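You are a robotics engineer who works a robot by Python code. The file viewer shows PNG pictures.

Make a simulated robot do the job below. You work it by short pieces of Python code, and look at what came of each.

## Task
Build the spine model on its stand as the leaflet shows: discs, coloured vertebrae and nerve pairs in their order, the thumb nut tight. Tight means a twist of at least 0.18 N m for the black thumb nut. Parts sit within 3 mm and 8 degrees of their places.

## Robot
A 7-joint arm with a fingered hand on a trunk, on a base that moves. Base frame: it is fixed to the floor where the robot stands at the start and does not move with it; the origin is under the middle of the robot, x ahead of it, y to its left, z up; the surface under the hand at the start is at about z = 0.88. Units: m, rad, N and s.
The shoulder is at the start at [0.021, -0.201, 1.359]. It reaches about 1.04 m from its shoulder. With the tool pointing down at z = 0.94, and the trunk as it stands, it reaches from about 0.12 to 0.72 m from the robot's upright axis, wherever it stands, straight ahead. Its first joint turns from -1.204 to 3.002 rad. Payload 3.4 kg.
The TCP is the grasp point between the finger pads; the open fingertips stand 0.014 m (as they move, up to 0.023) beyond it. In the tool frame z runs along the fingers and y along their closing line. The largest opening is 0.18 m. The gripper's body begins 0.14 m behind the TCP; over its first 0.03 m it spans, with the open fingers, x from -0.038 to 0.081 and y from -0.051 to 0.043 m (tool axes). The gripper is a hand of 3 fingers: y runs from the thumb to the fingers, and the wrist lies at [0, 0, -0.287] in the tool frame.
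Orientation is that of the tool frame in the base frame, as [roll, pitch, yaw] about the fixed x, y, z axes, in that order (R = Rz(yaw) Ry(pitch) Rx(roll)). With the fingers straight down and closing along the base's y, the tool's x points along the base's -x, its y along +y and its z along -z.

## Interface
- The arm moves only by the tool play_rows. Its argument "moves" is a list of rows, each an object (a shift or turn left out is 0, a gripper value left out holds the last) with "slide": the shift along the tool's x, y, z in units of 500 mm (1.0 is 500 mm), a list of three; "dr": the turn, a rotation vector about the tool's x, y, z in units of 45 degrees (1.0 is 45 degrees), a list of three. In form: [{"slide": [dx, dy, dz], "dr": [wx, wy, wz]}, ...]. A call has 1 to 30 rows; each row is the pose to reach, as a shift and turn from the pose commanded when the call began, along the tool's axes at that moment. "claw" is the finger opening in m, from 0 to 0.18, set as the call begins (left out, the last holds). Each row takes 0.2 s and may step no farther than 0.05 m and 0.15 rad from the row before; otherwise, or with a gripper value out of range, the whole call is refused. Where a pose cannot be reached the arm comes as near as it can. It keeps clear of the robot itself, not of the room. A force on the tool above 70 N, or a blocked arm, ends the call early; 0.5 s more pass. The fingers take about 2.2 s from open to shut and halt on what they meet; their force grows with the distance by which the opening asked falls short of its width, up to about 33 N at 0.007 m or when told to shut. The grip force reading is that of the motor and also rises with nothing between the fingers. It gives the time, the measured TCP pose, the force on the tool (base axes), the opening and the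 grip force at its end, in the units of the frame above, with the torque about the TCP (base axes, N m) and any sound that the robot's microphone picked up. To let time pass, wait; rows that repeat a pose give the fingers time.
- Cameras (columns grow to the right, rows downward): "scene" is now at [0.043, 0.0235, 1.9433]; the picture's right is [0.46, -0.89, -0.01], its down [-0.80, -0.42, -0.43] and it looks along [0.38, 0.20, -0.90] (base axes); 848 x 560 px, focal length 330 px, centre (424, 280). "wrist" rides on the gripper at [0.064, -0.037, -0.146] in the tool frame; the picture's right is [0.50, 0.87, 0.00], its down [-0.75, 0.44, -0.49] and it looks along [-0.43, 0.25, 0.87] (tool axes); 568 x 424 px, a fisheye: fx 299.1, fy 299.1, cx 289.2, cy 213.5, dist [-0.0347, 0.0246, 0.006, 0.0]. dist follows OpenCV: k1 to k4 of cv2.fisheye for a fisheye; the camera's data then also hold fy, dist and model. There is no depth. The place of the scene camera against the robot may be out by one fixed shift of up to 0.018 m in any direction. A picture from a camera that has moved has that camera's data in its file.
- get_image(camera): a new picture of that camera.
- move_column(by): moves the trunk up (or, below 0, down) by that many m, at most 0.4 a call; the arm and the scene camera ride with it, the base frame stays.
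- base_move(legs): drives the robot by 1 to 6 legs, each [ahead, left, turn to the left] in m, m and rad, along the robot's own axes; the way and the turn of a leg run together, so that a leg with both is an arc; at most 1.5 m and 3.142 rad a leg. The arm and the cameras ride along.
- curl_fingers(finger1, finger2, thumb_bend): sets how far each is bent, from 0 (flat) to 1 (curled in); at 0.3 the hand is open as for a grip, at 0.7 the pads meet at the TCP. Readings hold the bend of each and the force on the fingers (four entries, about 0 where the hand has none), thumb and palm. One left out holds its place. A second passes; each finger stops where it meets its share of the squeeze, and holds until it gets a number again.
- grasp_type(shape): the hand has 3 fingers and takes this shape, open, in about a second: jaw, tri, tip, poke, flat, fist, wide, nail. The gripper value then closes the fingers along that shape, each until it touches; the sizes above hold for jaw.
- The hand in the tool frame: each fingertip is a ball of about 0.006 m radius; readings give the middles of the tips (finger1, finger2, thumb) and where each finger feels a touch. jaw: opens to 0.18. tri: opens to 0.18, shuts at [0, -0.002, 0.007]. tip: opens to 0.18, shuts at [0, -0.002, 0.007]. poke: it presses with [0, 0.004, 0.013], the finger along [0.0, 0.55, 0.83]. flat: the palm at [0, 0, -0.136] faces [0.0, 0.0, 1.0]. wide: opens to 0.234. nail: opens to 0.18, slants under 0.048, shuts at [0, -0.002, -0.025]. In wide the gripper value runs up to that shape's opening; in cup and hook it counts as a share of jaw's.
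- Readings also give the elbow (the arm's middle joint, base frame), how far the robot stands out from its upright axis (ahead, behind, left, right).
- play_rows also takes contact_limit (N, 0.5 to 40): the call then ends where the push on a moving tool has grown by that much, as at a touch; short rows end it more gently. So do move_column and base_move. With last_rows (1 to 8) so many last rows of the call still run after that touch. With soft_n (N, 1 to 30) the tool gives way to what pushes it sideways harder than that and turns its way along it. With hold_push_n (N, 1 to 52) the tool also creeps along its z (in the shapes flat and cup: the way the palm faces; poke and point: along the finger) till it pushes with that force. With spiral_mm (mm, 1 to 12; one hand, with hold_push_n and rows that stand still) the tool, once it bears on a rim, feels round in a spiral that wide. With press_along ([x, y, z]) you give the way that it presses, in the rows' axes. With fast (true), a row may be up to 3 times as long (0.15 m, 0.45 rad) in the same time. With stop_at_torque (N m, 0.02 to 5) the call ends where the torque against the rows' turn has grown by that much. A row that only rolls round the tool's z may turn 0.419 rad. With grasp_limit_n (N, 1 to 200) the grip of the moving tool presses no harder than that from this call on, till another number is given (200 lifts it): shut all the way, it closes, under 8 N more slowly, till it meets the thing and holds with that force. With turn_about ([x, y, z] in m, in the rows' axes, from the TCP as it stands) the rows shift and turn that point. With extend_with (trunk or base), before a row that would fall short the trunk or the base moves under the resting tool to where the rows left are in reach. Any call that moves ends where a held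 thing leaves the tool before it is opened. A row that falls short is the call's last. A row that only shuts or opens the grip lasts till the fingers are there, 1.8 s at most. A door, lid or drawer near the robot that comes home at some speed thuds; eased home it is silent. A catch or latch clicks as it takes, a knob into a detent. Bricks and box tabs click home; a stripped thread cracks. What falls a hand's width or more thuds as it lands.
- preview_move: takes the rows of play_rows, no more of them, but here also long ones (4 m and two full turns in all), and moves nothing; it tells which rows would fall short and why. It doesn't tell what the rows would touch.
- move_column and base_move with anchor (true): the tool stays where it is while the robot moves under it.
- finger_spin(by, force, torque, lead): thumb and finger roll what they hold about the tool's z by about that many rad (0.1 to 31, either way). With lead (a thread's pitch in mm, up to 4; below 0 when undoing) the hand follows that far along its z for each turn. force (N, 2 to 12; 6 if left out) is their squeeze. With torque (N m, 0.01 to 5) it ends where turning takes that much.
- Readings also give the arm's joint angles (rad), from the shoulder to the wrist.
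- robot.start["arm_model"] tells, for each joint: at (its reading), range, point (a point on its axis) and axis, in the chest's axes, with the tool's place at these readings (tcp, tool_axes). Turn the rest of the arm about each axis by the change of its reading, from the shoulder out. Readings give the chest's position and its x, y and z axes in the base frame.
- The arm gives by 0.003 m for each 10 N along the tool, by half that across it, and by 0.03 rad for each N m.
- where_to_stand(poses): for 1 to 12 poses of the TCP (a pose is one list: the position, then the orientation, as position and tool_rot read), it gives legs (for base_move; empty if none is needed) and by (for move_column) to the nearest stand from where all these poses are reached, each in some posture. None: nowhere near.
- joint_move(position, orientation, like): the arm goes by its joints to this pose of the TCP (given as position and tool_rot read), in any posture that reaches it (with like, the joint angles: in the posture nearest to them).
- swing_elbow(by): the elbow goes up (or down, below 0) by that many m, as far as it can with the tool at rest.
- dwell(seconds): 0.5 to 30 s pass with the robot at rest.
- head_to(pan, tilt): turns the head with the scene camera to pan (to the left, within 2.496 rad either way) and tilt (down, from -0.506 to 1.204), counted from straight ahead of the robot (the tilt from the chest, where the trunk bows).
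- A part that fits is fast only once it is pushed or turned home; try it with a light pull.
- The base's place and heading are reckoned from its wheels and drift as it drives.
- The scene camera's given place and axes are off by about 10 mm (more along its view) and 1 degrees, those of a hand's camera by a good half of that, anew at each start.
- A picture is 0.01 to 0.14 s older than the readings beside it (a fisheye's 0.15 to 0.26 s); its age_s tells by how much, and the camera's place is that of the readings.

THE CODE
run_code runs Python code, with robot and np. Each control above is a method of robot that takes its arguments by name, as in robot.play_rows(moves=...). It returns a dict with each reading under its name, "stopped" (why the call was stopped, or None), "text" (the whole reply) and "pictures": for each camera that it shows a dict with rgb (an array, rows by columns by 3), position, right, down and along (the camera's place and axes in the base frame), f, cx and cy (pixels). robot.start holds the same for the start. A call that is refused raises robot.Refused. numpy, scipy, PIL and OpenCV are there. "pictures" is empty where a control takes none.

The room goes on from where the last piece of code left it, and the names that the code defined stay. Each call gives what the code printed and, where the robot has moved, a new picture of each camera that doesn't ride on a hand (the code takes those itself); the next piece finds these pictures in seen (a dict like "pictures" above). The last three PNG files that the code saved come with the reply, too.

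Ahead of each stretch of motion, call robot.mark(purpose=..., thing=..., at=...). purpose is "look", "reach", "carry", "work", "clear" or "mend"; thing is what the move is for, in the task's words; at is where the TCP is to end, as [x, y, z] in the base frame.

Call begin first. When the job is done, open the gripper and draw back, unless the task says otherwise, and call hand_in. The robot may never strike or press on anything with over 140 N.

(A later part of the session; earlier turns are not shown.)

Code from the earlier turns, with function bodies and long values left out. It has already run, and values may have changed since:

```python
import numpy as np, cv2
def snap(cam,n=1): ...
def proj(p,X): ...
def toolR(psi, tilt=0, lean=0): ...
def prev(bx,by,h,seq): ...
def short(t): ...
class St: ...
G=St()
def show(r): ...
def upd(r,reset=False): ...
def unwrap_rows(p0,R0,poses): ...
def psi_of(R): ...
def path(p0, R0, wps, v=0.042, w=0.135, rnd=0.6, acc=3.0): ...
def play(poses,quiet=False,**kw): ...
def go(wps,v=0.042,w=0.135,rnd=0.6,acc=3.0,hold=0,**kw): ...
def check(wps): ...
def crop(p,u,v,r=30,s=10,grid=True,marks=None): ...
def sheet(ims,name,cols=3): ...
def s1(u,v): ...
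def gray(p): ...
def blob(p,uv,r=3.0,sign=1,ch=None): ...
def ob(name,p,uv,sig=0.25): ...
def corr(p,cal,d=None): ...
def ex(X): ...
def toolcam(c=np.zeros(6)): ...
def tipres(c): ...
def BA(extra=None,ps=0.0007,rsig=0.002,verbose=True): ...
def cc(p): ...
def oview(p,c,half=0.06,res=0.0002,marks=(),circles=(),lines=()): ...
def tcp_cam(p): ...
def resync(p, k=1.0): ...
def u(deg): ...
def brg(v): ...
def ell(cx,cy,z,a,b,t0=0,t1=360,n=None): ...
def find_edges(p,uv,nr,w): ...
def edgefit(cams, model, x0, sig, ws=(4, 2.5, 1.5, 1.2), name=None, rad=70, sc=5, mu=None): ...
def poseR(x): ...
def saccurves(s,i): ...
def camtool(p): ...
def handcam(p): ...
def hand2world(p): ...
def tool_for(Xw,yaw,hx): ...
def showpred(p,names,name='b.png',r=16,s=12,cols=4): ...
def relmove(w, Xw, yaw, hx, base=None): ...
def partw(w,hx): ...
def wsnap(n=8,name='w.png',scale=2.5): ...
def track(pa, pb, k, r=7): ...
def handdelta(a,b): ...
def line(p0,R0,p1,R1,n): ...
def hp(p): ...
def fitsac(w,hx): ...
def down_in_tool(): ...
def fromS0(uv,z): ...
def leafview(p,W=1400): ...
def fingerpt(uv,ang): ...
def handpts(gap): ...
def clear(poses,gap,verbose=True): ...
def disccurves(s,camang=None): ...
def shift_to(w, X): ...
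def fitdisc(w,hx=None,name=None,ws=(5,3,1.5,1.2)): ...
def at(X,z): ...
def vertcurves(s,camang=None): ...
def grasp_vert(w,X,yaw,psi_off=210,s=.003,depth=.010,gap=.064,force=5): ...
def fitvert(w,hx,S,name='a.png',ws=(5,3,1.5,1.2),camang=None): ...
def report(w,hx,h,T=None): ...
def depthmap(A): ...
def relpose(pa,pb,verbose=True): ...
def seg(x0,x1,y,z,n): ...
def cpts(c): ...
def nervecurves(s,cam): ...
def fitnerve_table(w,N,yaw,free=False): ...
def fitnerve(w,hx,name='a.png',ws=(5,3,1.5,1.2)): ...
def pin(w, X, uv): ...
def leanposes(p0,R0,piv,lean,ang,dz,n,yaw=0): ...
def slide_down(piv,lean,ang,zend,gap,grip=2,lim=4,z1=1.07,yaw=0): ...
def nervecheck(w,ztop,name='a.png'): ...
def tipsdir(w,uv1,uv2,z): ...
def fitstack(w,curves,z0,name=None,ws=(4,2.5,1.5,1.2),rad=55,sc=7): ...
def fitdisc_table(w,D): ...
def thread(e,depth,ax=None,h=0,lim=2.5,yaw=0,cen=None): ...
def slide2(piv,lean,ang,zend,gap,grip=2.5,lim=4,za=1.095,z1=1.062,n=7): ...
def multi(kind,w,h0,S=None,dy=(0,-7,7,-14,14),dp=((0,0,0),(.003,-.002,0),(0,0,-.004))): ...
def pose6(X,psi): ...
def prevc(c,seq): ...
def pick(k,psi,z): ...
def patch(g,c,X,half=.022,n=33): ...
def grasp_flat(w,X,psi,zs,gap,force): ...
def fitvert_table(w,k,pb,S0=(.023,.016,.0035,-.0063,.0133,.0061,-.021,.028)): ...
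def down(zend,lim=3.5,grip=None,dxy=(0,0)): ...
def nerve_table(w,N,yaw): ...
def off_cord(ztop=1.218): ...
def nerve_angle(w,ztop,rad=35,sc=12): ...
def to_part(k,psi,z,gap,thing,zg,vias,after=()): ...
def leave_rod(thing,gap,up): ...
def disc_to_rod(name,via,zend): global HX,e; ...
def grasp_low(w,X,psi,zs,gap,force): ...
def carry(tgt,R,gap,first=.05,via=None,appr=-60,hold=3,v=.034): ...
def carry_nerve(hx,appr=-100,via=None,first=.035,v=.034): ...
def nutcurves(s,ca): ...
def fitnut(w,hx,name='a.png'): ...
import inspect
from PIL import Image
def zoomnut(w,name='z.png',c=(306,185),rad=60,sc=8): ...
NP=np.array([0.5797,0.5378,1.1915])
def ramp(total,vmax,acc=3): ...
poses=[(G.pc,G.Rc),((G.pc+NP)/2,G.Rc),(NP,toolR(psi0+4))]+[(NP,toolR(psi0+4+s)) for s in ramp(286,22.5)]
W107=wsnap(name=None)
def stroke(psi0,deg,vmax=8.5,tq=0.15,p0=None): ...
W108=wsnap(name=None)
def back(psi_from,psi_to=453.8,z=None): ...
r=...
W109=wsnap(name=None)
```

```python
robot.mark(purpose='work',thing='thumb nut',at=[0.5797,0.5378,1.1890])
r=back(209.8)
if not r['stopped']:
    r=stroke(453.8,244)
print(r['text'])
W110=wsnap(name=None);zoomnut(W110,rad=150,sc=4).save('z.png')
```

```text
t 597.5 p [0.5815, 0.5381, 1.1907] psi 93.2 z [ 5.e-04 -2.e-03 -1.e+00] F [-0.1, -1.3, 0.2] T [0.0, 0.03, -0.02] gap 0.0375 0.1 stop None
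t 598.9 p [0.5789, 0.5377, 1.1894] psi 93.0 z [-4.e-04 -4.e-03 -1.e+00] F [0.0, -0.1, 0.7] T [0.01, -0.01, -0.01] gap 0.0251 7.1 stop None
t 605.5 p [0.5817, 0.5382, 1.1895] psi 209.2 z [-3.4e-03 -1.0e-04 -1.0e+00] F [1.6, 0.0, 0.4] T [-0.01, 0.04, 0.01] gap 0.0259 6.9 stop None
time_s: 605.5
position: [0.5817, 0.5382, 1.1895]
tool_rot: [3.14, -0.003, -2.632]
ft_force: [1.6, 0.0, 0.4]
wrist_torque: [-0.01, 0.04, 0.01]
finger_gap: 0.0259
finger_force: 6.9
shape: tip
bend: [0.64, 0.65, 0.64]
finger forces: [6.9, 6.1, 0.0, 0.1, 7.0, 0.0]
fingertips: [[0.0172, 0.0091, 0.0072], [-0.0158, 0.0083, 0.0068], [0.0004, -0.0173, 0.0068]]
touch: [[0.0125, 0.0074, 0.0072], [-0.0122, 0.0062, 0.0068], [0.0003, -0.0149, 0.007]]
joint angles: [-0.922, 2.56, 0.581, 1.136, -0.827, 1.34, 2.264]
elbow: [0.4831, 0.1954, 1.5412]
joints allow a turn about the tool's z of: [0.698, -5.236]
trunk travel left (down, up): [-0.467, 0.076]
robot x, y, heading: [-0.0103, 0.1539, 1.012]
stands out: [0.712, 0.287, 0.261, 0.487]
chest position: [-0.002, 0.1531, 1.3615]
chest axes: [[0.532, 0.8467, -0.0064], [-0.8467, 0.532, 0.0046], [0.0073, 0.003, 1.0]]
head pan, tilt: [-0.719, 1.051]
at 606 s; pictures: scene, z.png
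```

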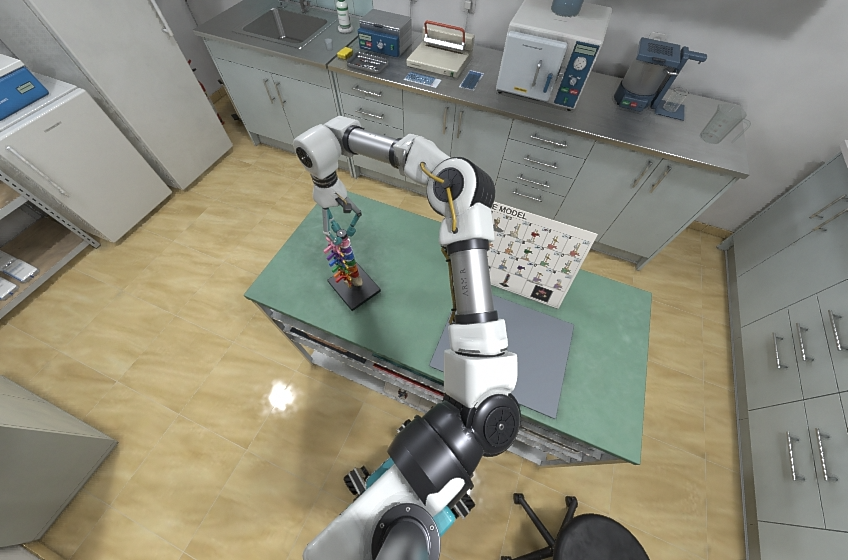

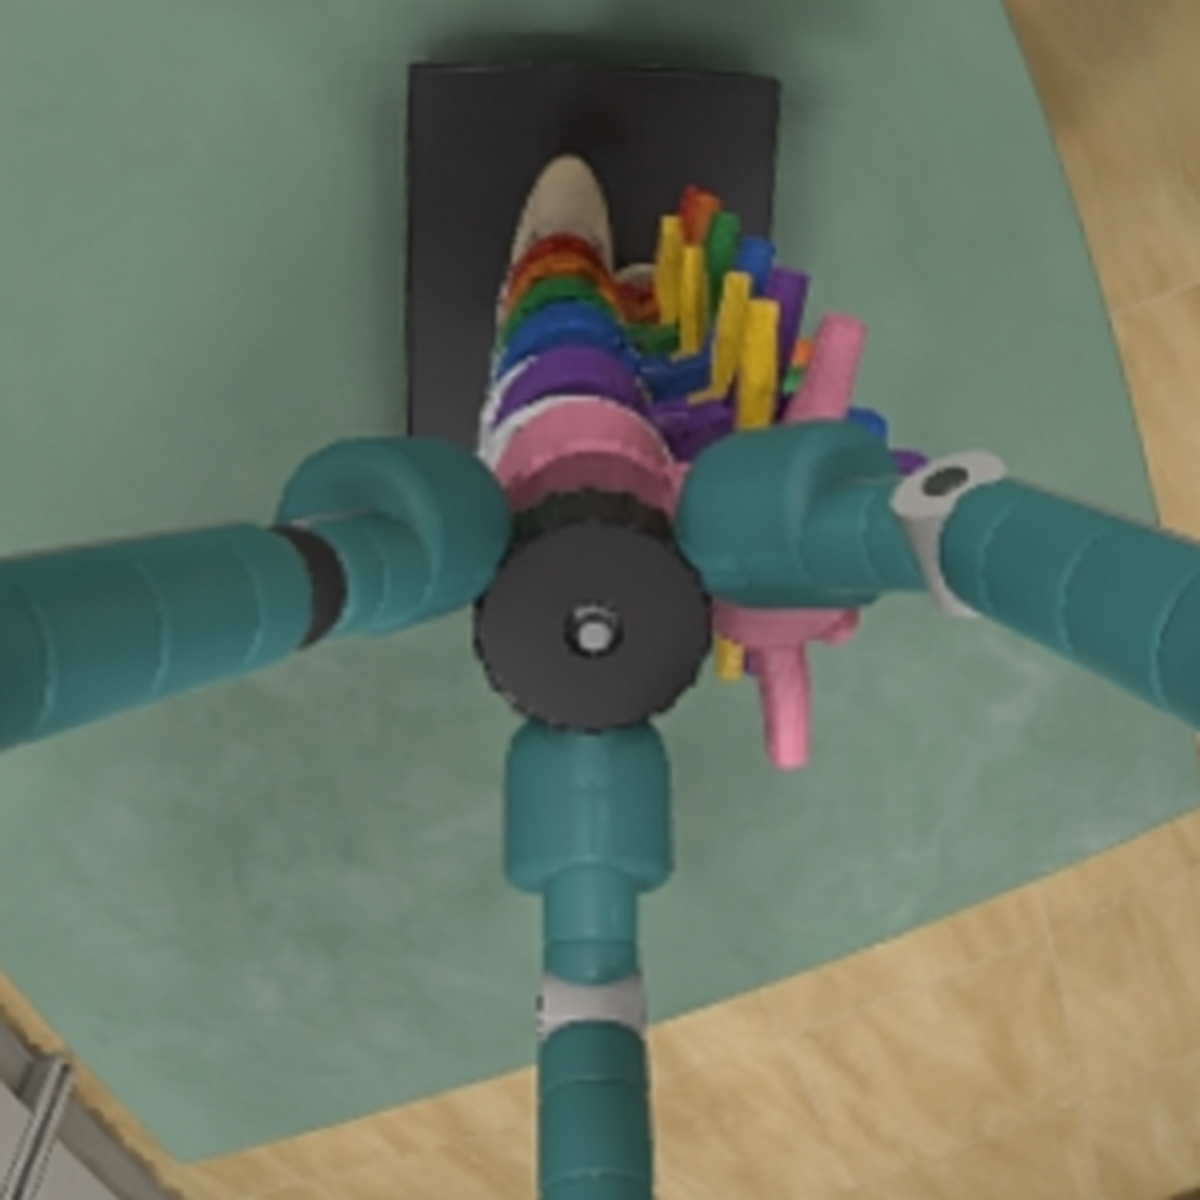

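```python
S=Image.new('RGB',(1440,480))
for i,q in enumerate((W108,W109,W110)): S.paste(zoomnut(q,c=(304,178),rad=40,sc=6),(480*i,0))
S.save('a.png')
robot.mark(purpose='work',thing='thumb nut',at=[0.5797,0.5378,1.1882])
r=back(209.8,z=1.1890)
if not r['stopped']:
    r=stroke(453.8,244)
print(r['text'])
W111=wsnap(name=None);zoomnut(W111,rad=150,sc=4).save('z.png')
```

```text
t 609.9 p [0.5818, 0.5378, 1.1891] psi 93.0 z [ 7.e-04 -2.e-03 -1.e+00] F [-0.1, 0.2, -0.3] T [0.06, 0.01, -0.03] gap 0.0392 0.1 stop None
t 611.3 p [0.5809, 0.5386, 1.1889] psi 92.9 z [ 7.e-04 -3.e-03 -1.e+00] F [-1.3, 0.0, -0.5] T [0.01, 0.03, 0.0] gap 0.0264 7.1 stop None
t 617.9 p [0.581, 0.5388, 1.1884] psi 209.2 z [ 0.0015  0.0015 -1.    ] F [0.0, 0.2, 0.2] T [-0.03, 0.01, 0.01] gap 0.0257 6.9 stop None
time_s: 617.9
position: [0.581, 0.5388, 1.1884]
tool_rot: [3.141, 0.002, -2.632]
ft_force: [0.0, 0.2, 0.2]
wrist_torque: [-0.03, 0.01, 0.01]
finger_gap: 0.0257
finger_force: 6.9
shape: tip
bend: [0.65, 0.65, 0.64]
finger forces: [6.3, 5.8, 0.1, 0.0, 6.7, 0.0]
fingertips: [[0.0164, 0.0083, 0.0073], [-0.0161, 0.0101, 0.0069], [0.0003, -0.0181, 0.0071]]
touch: [[0.0134, 0.0075, 0.0064], [-0.0126, 0.0077, 0.0076], [0.0001, -0.0135, 0.0068]]
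joint angles: [-0.918, 2.56, 0.578, 1.143, -0.829, 1.333, 2.267]
elbow: [0.4855, 0.1974, 1.5415]
joints allow a turn about the tool's z of: [0.698, -5.236]
trunk travel left (down, up): [-0.467, 0.076]
robot x, y, heading: [-0.0103, 0.1539, 1.012]
stands out: [0.712, 0.287, 0.261, 0.487]
chest position: [-0.0019, 0.1534, 1.3617]
chest axes: [[0.532, 0.8467, -0.0063], [-0.8467, 0.532, 0.0044], [0.0071, 0.003, 1.0]]
head pan, tilt: [-0.719, 1.051]
at 618 s; pictures: scene, a.png, z.png
```

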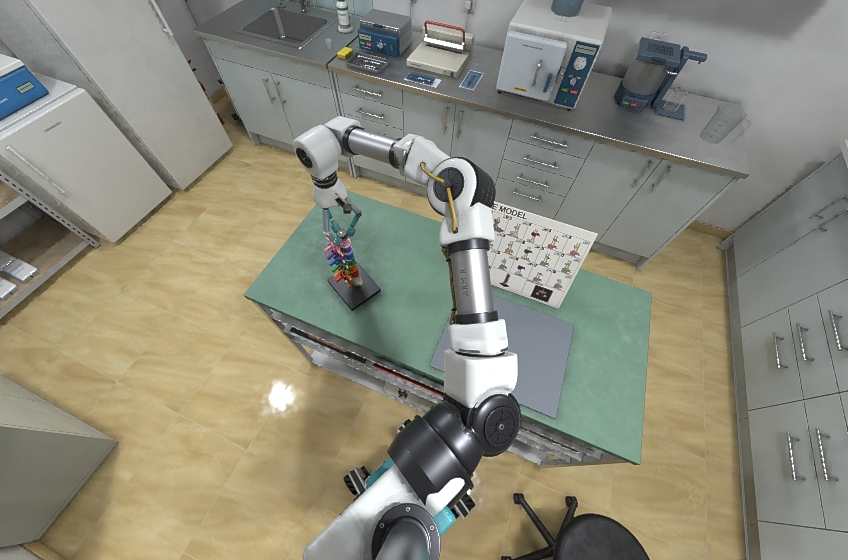

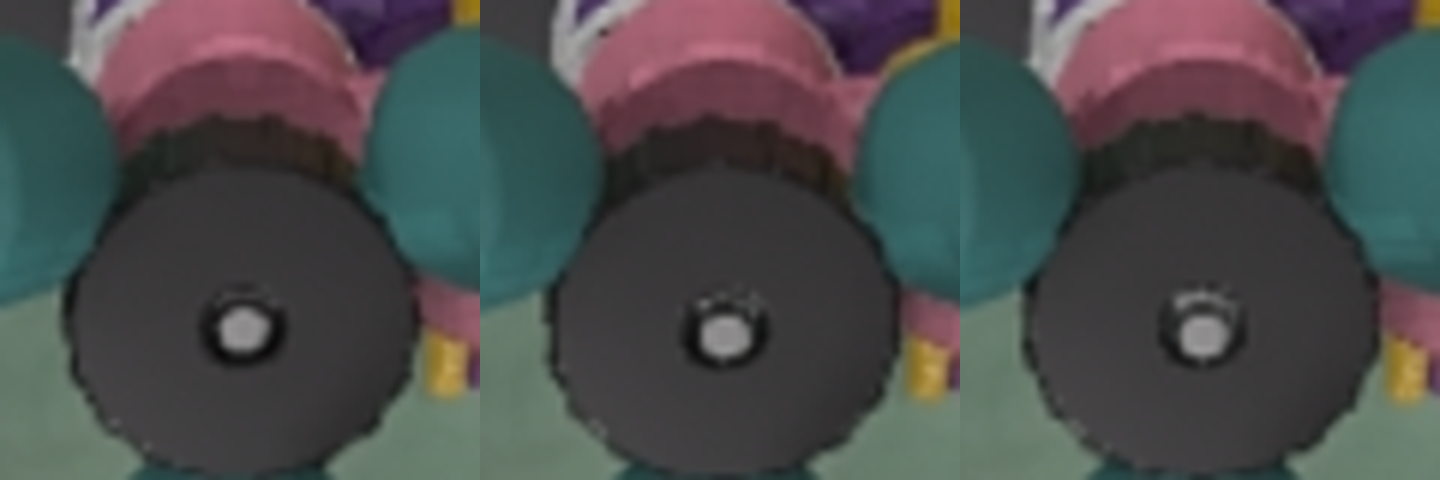

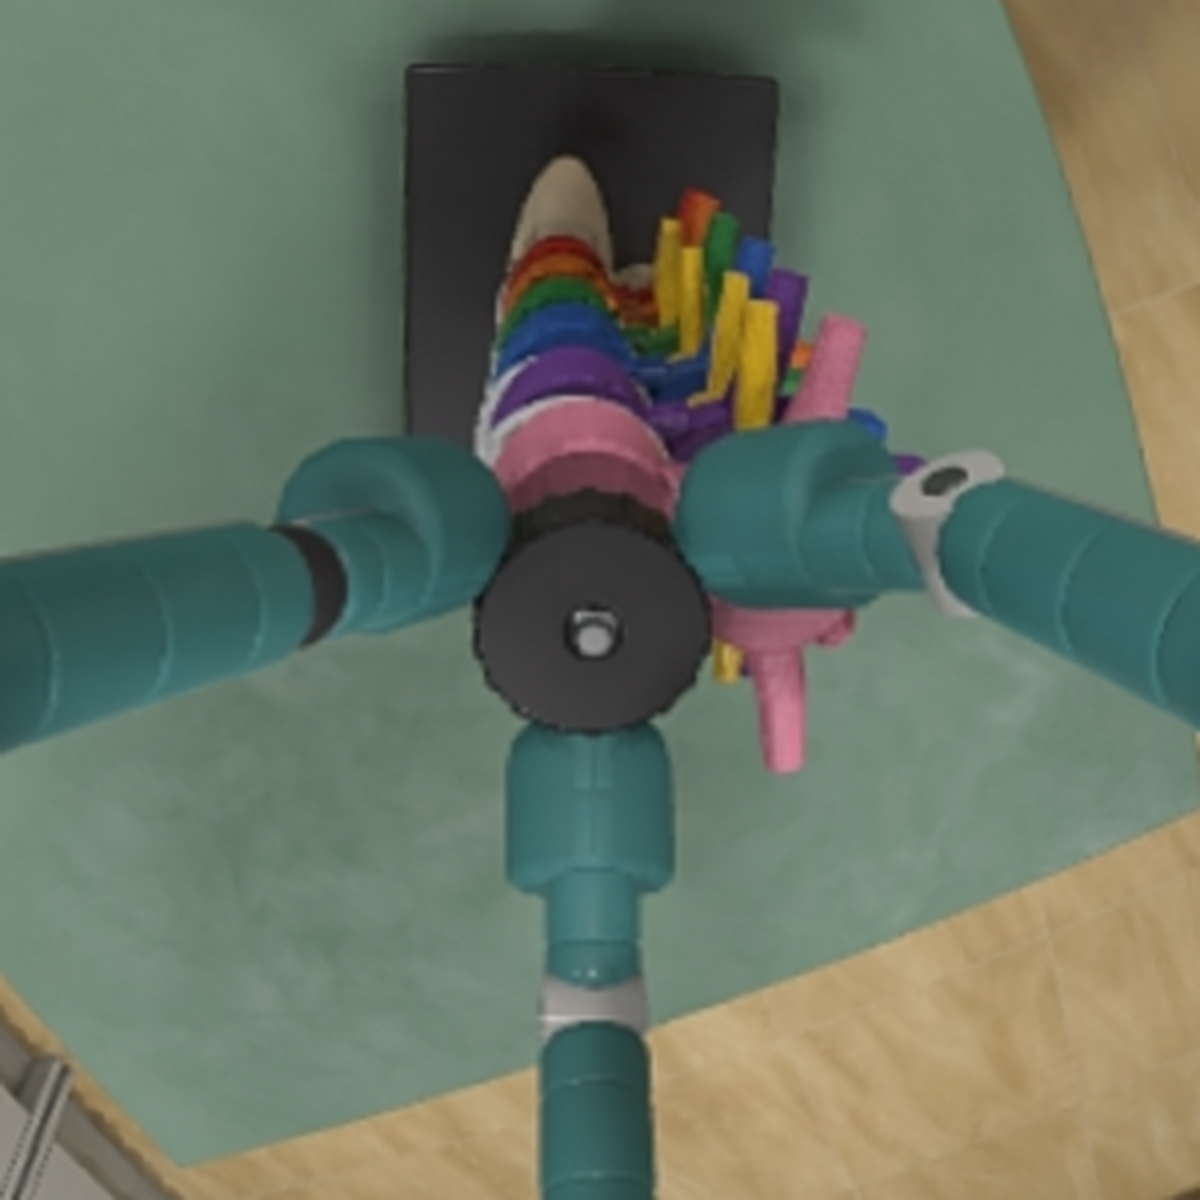

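```python
robot.mark(purpose='work',thing='thumb nut',at=[0.5797,0.5378,1.1877])
r=back(209.8,z=1.1885)
if not r['stopped']:
    r=stroke(453.8,244)
print(r['text'])
W112=wsnap(name=None);zoomnut(W112,rad=150,sc=4).save('z.png')
```

```text
t 622.3 p [0.5811, 0.5391, 1.1893] psi 93.0 z [-0.0015 -0.0011 -1.    ] F [0.0, -0.1, -0.5] T [0.0, -0.03, 0.01] gap 0.039 0.0 stop None
t 623.6 p [0.5797, 0.5384, 1.189] psi 93.0 z [-0.0015 -0.0011 -1.    ] F [-1.5, -0.7, 0.3] T [0.0, 0.01, -0.03] gap 0.0245 6.7 stop None
time_s: 629.0
position: [0.5799, 0.5377, 1.1874]
tool_rot: [-3.141, 0.001, -0.417]
ft_force: [-0.1, 1.1, 1.9]
wrist_torque: [0.05, -0.04, 0.12]
finger_gap: 0.0241
finger_force: 6.9
shape: tip
bend: [0.65, 0.65, 0.65]
finger forces: [6.2, 6.6, 0.0, 0.1, 8.2, 0.0]
fingertips: [[0.0162, 0.0094, 0.0081], [-0.0158, 0.009, 0.0072], [0.0003, -0.0176, 0.008]]
touch: [[0.0123, 0.0075, 0.0066], [-0.0125, 0.006, 0.0071], [0.0003, -0.0142, 0.0079]]
joint angles: [-0.993, 2.503, 0.763, 1.121, -0.974, 1.414, 0.099]
elbow: [0.5019, 0.1884, 1.5173]
joints allow a turn about the tool's z of: [2.967, -3.142]
trunk travel left (down, up): [-0.467, 0.076]
robot x, y, heading: [-0.0103, 0.1539, 1.012]
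stands out: [0.714, 0.287, 0.261, 0.502]
chest position: [-0.0025, 0.1527, 1.3597]
chest axes: [[0.532, 0.8467, -0.0064], [-0.8467, 0.532, 0.0042], [0.0069, 0.0032, 1.0]]
head pan, tilt: [-0.719, 1.051]
stopped in row 15: the torque grew by the amount asked; the commanded pose is now the measured one
t 629.0 p [0.5799, 0.5377, 1.1874] psi 336.1 z [-7.e-04  9.e-04 -1.e+00] F [-0.1, 1.1, 1.9] T [0.05, -0.04, 0.12] gap 0.0241 6.9 stop stopped in row 15: the torque grew by the amount asked; the commanded pose is now the measured one
time_s: 629.0
position: [0.5799, 0.5377, 1.1874]
tool_rot: [-3.141, 0.001, -0.417]
ft_force: [-0.1, 1.1, 1.9]
wrist_torque: [0.05, -0.04, 0.12]
finger_gap: 0.0241
finger_force: 6.9
shape: tip
bend: [0.65, 0.65, 0.65]
finger forces: [6.2, 6.6, 0.0, 0.1, 8.2, 0.0]
fingertips: [[0.0162, 0.0094, 0.0081], [-0.0158, 0.009, 0.0072], [0.0003, -0.0176, 0.008]]
touch: [[0.0123, 0.0075, 0.0066], [-0.0125, 0.006, 0.0071], [0.0003, -0.0142, 0.0079]]
joint angles: [-0.993, 2.503, 0.763, 1.121, -0.974, 1.414, 0.099]
elbow: [0.5019, 0.1884, 1.5173]
joints allow a turn about the tool's z of: [2.967, -3.142]
trunk travel left (down, up): [-0.467, 0.076]
robot x, y, heading: [-0.0103, 0.1539, 1.012]
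stands out: [0.714, 0.287, 0.261, 0.502]
chest position: [-0.0025, 0.1527, 1.3597]
chest axes: [[0.532, 0.8467, -0.0064], [-0.8467, 0.532, 0.0042], [0.0069, 0.0032, 1.0]]
head pan, tilt: [-0.719, 1.051]
stopped in row 15: the torque grew by the amount asked; the commanded pose is now the measured one
at 629 s; pictures: scene, z.png
```

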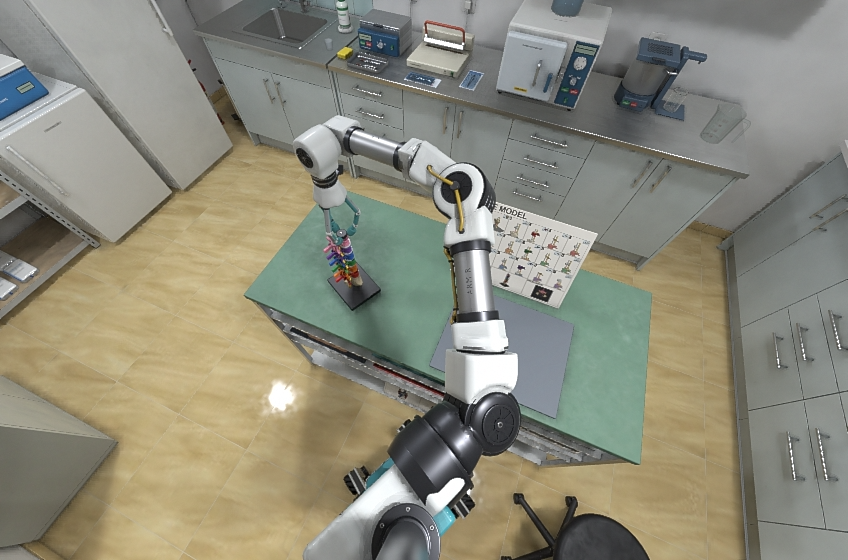

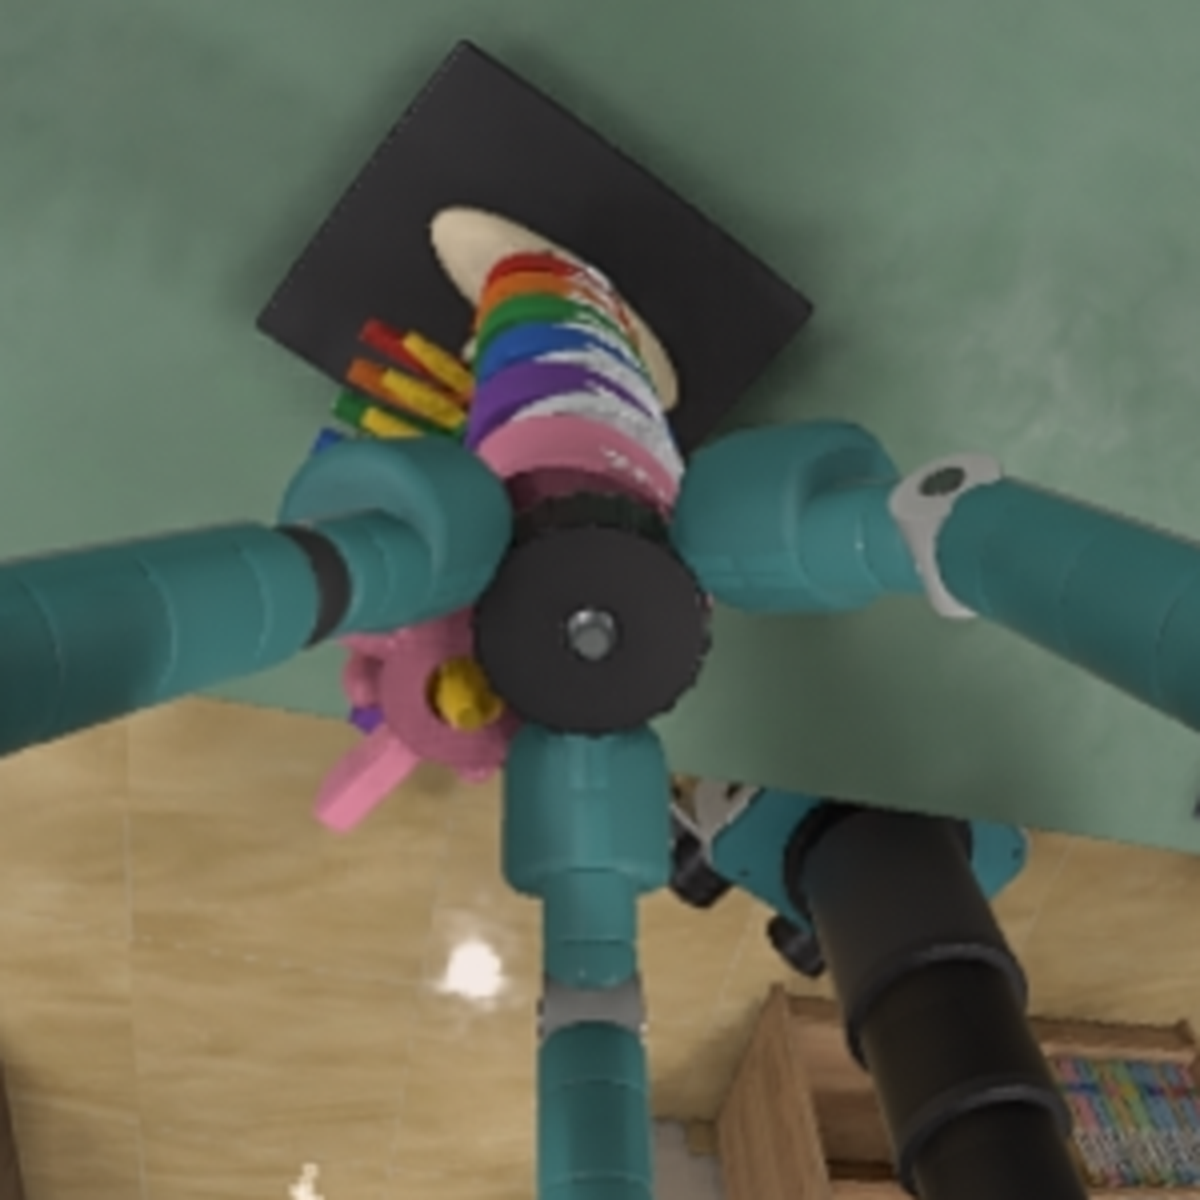

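```python
robot.mark(purpose='work',thing='thumb nut',at=[0.5799,0.5377,1.1874])
r=play([(G.pc,G.Rc)]*2,claw=0.0,grasp_limit_n=12)
print(r['finger forces'],r.get('mean force'))
print([k for k in r.keys()])
W113=wsnap(name=None)
```

```text
t 629.7 p [0.5799, 0.5378, 1.1871] psi 336.5 z [ 0.0011 -0.     -1.    ] F [-0.5, 0.9, 0.8] T [0.0, 0.01, 0.12] gap 0.0247 11.9 stop None
[10.4, 10.9, 0.0, 0.0, 13.1, 0.1] [0.37, 1.06, 0.66]
['stopped', 'text', 'time_s', 'position', 'tool_rot', 'ft_force', 'mean force', 'wrist_torque', 'finger_gap', 'finger_force', 'shape', 'bend', 'finger forces', 'fingertips', 'touch', 'joint angles', 'elbow', "joints allow a turn about the tool's z of", 'trunk travel left (down, up)', 'robot x, y, heading', 'stands out', 'chest position', 'chest axes', 'head pan, tilt', 'pictures']
at 630 s; pictures: scene
```

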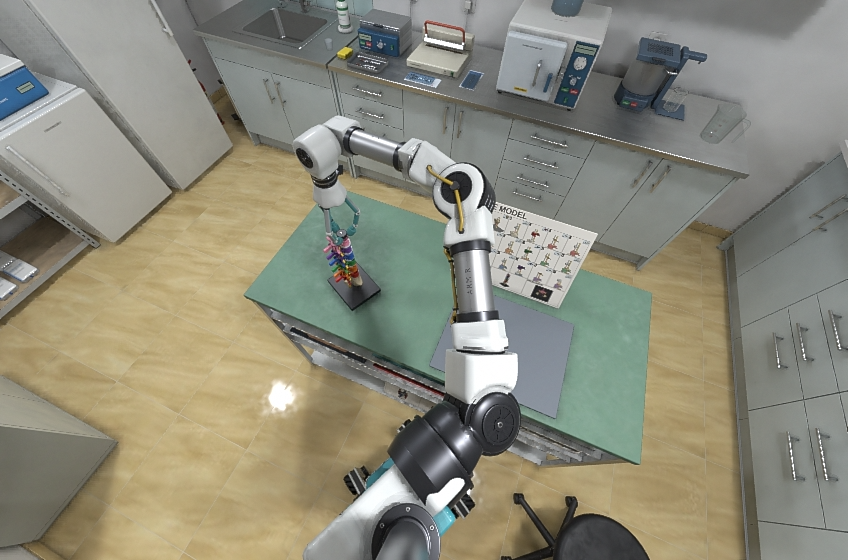

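```python
ps=[(G.pc.copy(),toolR(336.1-s)) for s in ramp(24,2.0,2)]
r=play(ps,stop_at_torque=0.14)
print(r['finger forces'],r['touch'])
W114=wsnap(name=None)
A=zoomnut(W113,c=(300,160),rad=130,sc=3);B=zoomnut(W114,c=(300,160),rad=130,sc=3)
S=Image.new('RGB',(A.width*2,A.height));S.paste(A,(0,0));S.paste(B,(A.width,0));S.save('z.png')
```

```text
t 633.6 p [0.5799, 0.5378, 1.1874] psi 312.7 z [ 0.002   0.0032 -1.    ] F [-0.4, -0.2, 0.6] T [0.0, -0.05, 0.24] gap 0.0243 12.0 stop None
[11.5, 11.2, 0.0, 0.0, 12.9, 0.0] [[0.0137, 0.0068, 0.0076], [-0.0133, 0.0075, 0.0066], [0.0001, -0.0143, 0.0067]]
at 634 s; pictures: scene, z.png
```

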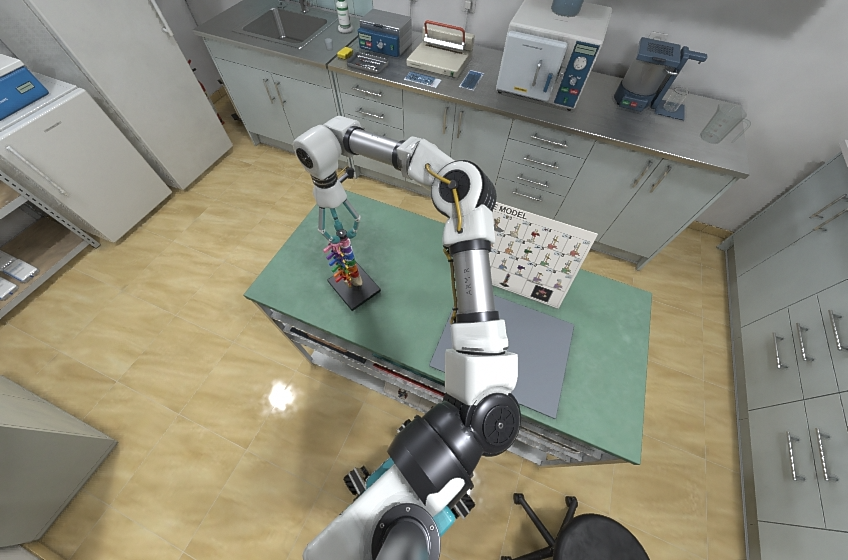

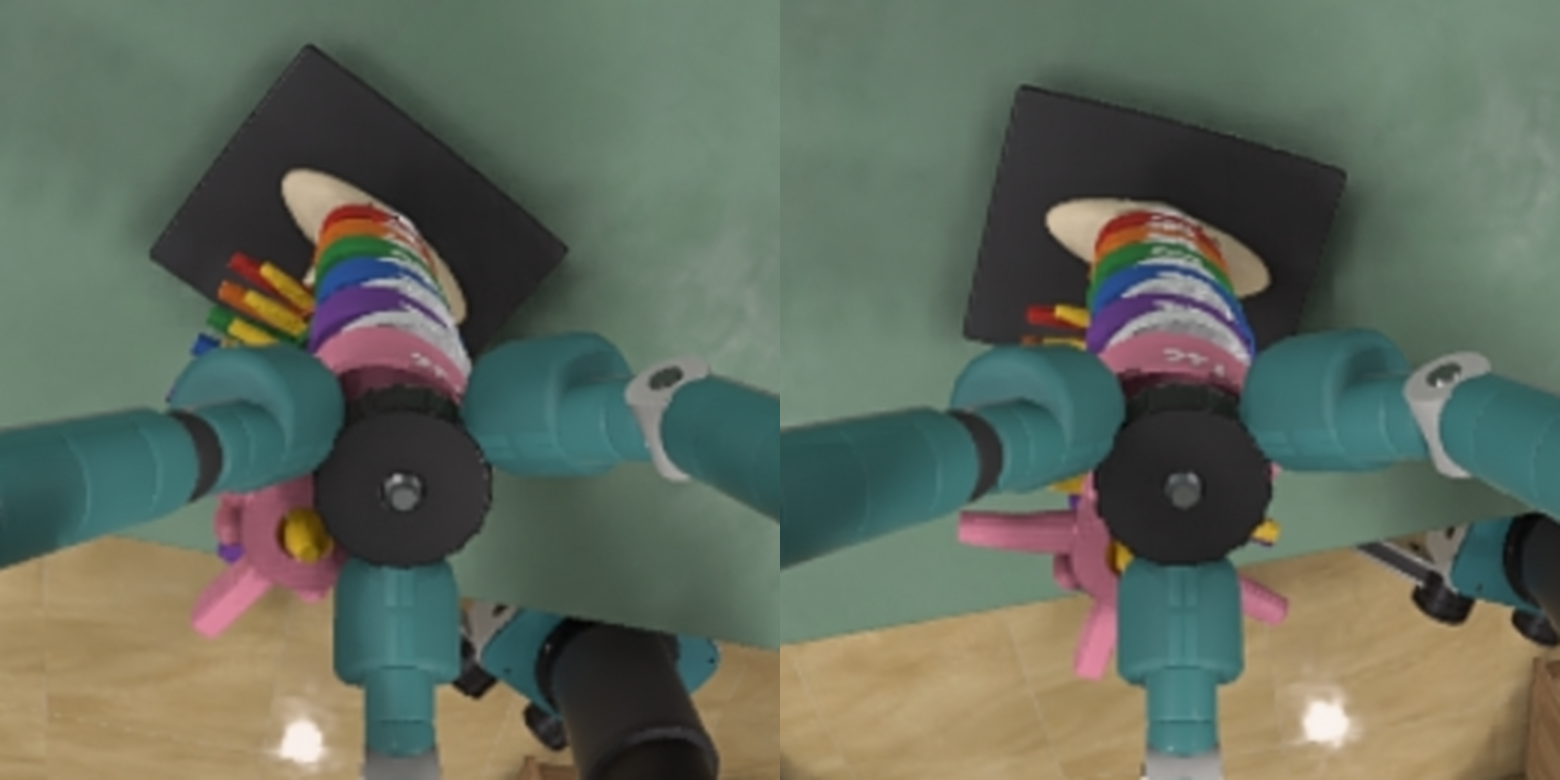

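```python
ps=[(G.pc.copy(),toolR(312.1-s)) for s in ramp(7,2.0,2)]
r=play(ps,stop_at_torque=0.06)
T=[r['wrist_torque'][2]]
r=robot.dwell(seconds=0.5);upd(r);T.append(r['wrist_torque'][2]);print(r['text'])
print(T)
W115=wsnap(name=None)
A=zoomnut(W114,c=(304,185),rad=45,sc=8);B=zoomnut(W115,c=(304,185),rad=45,sc=8)
S=Image.new('RGB',(A.width*2,A.height));S.paste(A,(0,0));S.paste(B,(A.width,0));S.save('z.png')
```

```text
t 635.0 p [0.58, 0.5377, 1.1874] psi 306.1 z [ 0.0017  0.0037 -1.    ] F [-0.2, 1.0, 0.1] T [0.01, -0.02, 0.25] gap 0.0242 12.1 stop None
time_s: 635.5
position: [0.58, 0.5377, 1.1874]
tool_rot: [-3.138, 0.002, -0.943]
ft_force: [0.8, 0.3, 0.9]
mean force: [0.29, 0.3, 0.2]
wrist_torque: [-0.03, -0.02, 0.19]
finger_gap: 0.0242
finger_force: 12.2
shape: tip
bend: [0.65, 0.65, 0.65]
finger forces: [11.4, 11.5, 0.1, 0.1, 12.9, 0.1]
fingertips: [[0.0162, 0.0094, 0.0081], [-0.0158, 0.009, 0.0072], [-0.0004, -0.0181, 0.0078]]
touch: [[0.013, 0.0079, 0.007], [-0.0126, 0.0068, 0.0065], [0.0005, -0.0141, 0.0073]]
joint angles: [-0.956, 2.527, 0.675, 1.131, -0.906, 1.374, 0.604]
elbow: [0.4944, 0.1899, 1.5282]
trunk travel left (down, up): [-0.467, 0.076]
robot x, y, heading: [-0.0103, 0.1539, 1.012]
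stands out: [0.711, 0.287, 0.261, 0.497]
chest position: [-0.002, 0.1524, 1.3596]
chest axes: [[0.532, 0.8467, -0.0064], [-0.8467, 0.532, 0.0046], [0.0073, 0.003, 1.0]]
head pan, tilt: [-0.719, 1.051]
[0.25, 0.19]
at 635 s; pictures: scene, z.png
```

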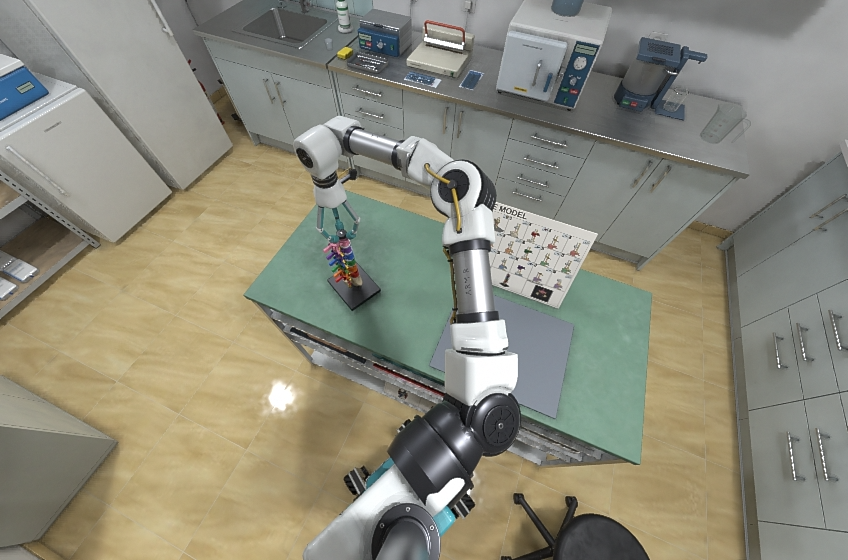

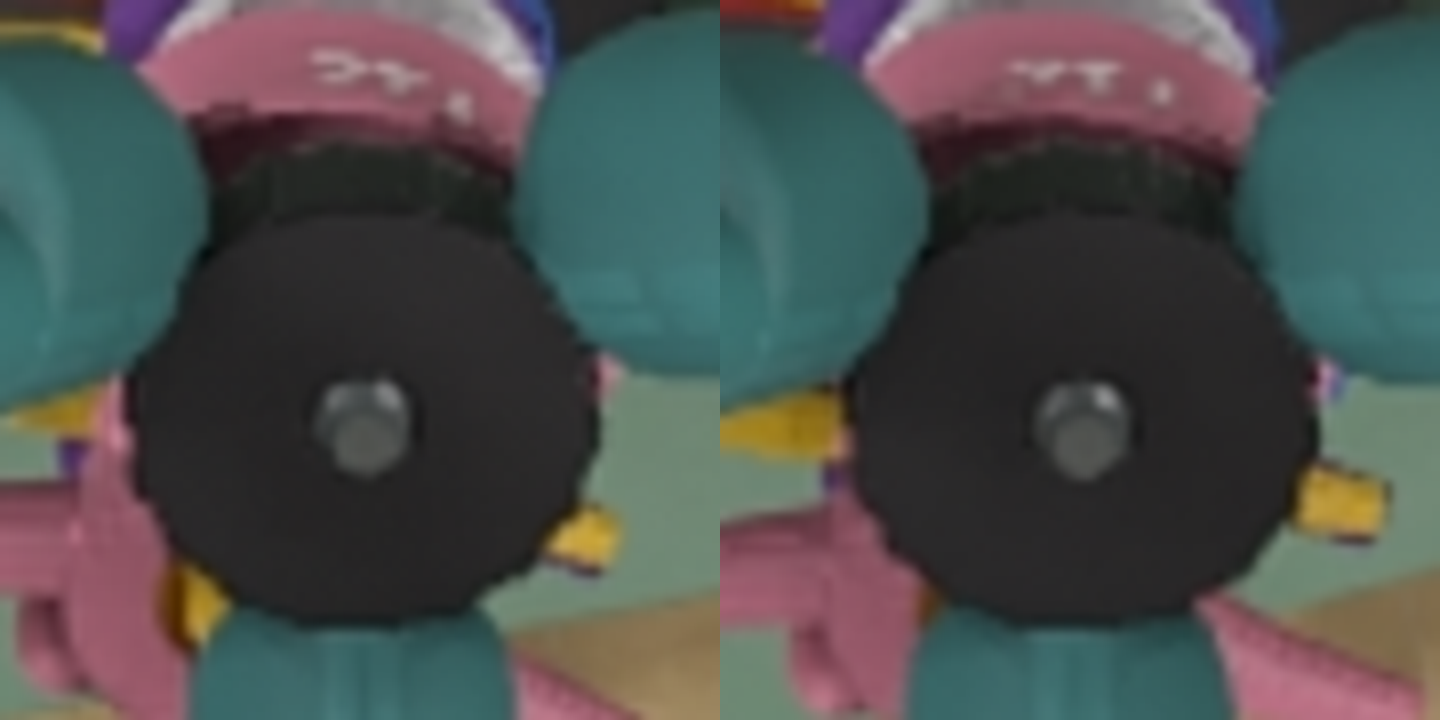

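```python
ps=[(G.pc.copy(),toolR(305.1-s)) for s in ramp(13,2.0,2)]
r=play(ps,stop_at_torque=0.09)
T=[r['wrist_torque'][2]]
r=robot.dwell(seconds=0.5);upd(r);T.append(r['wrist_torque'][2]);show(r)
print(T,r['finger forces'])
W116=wsnap(name=None)
A=zoomnut(W115,c=(304,185),rad=45,sc=8);B=zoomnut(W116,c=(304,185),rad=45,sc=8)
S=Image.new('RGB',(A.width*2,A.height));S.paste(A,(0,0));S.paste(B,(A.width,0));S.save('z.png')
```

```text
t 637.5 p [0.58, 0.5378, 1.187] psi 292.8 z [ 0.0013 -0.0016 -1.    ] F [-0.4, -0.7, 0.1] T [-0.04, 0.03, 0.24] gap 0.0254 12.3 stop None
t 638.0 p [0.5799, 0.5377, 1.1872] psi 292.8 z [ 0.0013 -0.0016 -1.    ] F [-0.5, -0.8, 0.8] T [0.0, -0.03, 0.23] gap 0.0243 11.4 stop None
[0.24, 0.23] [11.5, 11.5, 0.1, 0.0, 12.7, 0.0]
at 638 s; pictures: scene, z.png
```

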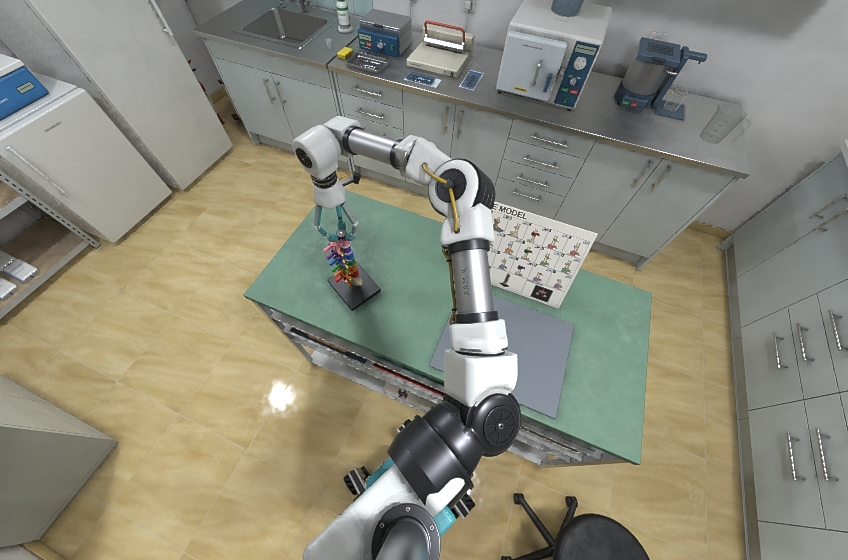

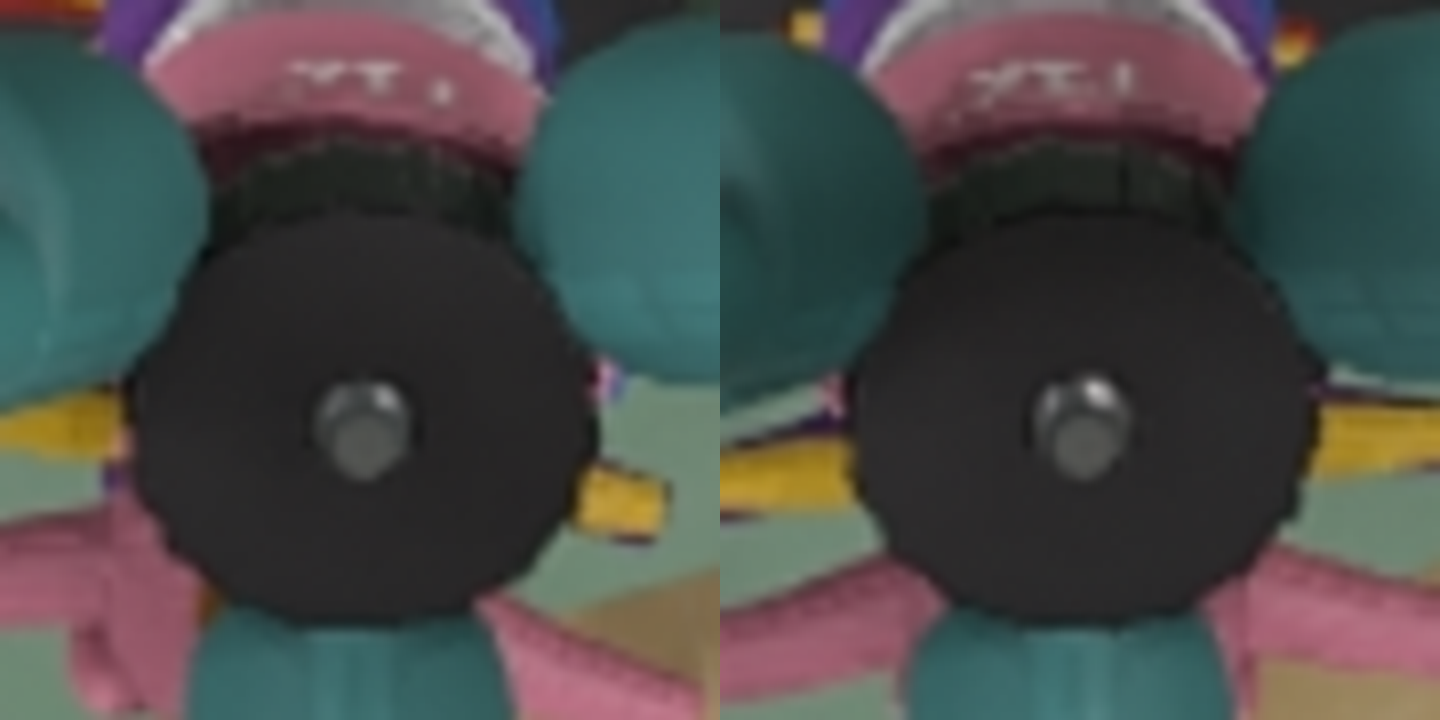

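```python
rows=[]
for q in (W112,W113,W114,W115,W116):
    c=handcam(q)
    hx=np.array([0.0003,-0.0013,-0.0012])
    th=np.radians(np.arange(0,360,.5));rr=np.linspace(.0125,.0175,60)
    Pts=np.stack([hx[0]+rr[:,None]*np.cos(th),hx[1]+rr[:,None]*np.sin(th),np.full((60,720),hx[2])],-1).reshape(-1,3)
    uv=proj(c,Pts).reshape(60,720,2).astype(np.float32)
    im=cv2.remap(q['rgb'],uv[...,0],uv[...,1],cv2.INTER_CUBIC)
    zz=np.linspace(0,-.0145,50)
    Pts=np.stack([np.broadcast_to(hx[0]+.0149*np.cos(th),(50,720)),np.broadcast_to(hx[1]+.0149*np.sin(th),(50,720)),np.broadcast_to(hx[2]+zz[:,None],(50,720))],-1).reshape(-1,3)
    uv=proj(c,Pts).reshape(50,720,2).astype(np.float32)
    im2=cv2.remap(q['rgb'],uv[...,0],uv[...,1],cv2.INTER_CUBIC)
    rows.append(np.clip(im.astype(float)*1.6,0,255).astype(np.uint8));
    rows.append(np.clip(np.roll(im2,120,1).astype(float)*4,0,255).astype(np.uint8))
Image.fromarray(np.concatenate(rows[0::2]+rows[1::2])).resize((1440,1100),Image.LANCZOS).save('a.png')
sc_now=robot.get_image(camera='scene')
print(type(sc_now),sc_now.keys() if hasattr(sc_now,'keys') else None)
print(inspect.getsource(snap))
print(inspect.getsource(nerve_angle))
```

```text
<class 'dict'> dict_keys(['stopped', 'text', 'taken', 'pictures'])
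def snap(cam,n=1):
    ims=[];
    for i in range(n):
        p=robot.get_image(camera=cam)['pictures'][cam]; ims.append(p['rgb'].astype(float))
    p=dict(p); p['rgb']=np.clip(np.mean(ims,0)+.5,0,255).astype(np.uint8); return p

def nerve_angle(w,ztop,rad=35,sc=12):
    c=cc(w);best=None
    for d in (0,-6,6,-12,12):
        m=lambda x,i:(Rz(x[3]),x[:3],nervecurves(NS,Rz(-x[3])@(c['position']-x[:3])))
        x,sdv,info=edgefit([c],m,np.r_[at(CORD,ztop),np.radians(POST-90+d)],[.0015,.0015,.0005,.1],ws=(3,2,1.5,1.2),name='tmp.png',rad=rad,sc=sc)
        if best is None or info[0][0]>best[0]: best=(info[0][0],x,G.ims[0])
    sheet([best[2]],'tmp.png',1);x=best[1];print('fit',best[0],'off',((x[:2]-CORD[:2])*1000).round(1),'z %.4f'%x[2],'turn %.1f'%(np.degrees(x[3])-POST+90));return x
at 638 s; pictures: a.png
```

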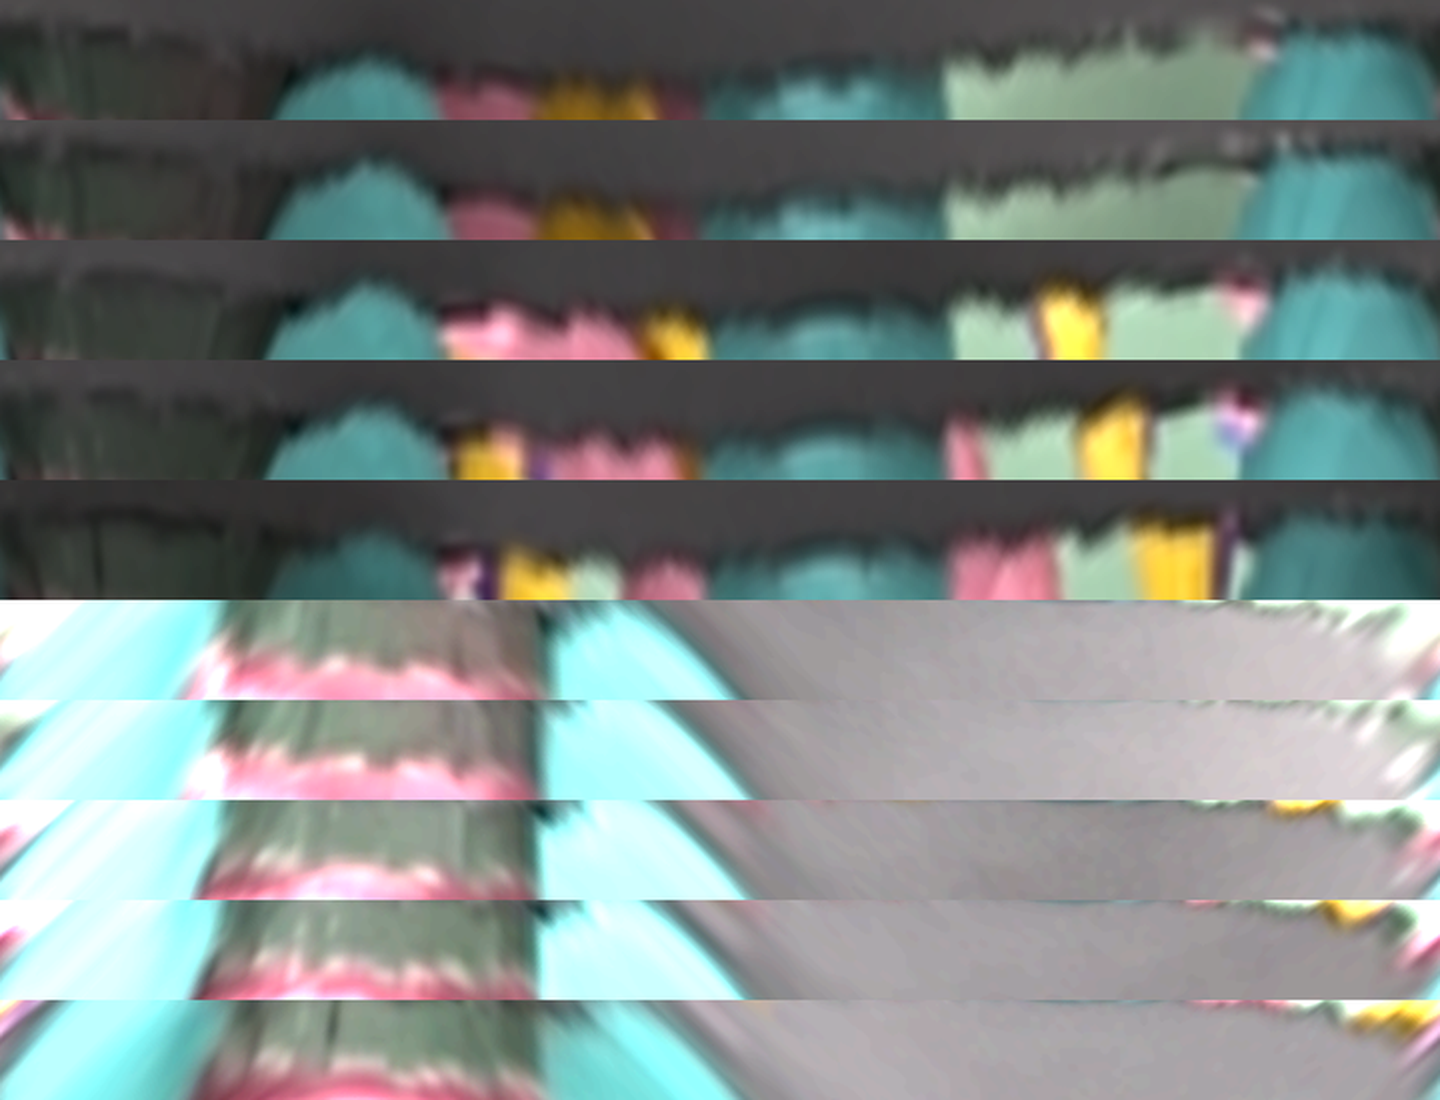

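```python
tgt=np.array([0.5799,0.5377,1.262])
robot.mark(purpose='clear',thing='thumb nut',at=list(tgt))
ps=[(G.pc,G.Rc)]*2+path(G.pc,G.Rc,[(tgt,toolR(292.1))],v=0.02)
r=play(ps,claw=0.07)
W117=wsnap()
zoomnut(W117,c=(300,140),rad=100,sc=6).save('z.png')
```

```text
t 641.2 p [0.5809, 0.5399, 1.2624] psi 292.4 z [ 9.e-04 -7.e-04 -1.e+00] F [0.4, 0.0, 0.3] T [0.0, -0.01, -0.02] gap 0.07 0.0 stop None
at 641 s; pictures: scene, w.png, z.png
```

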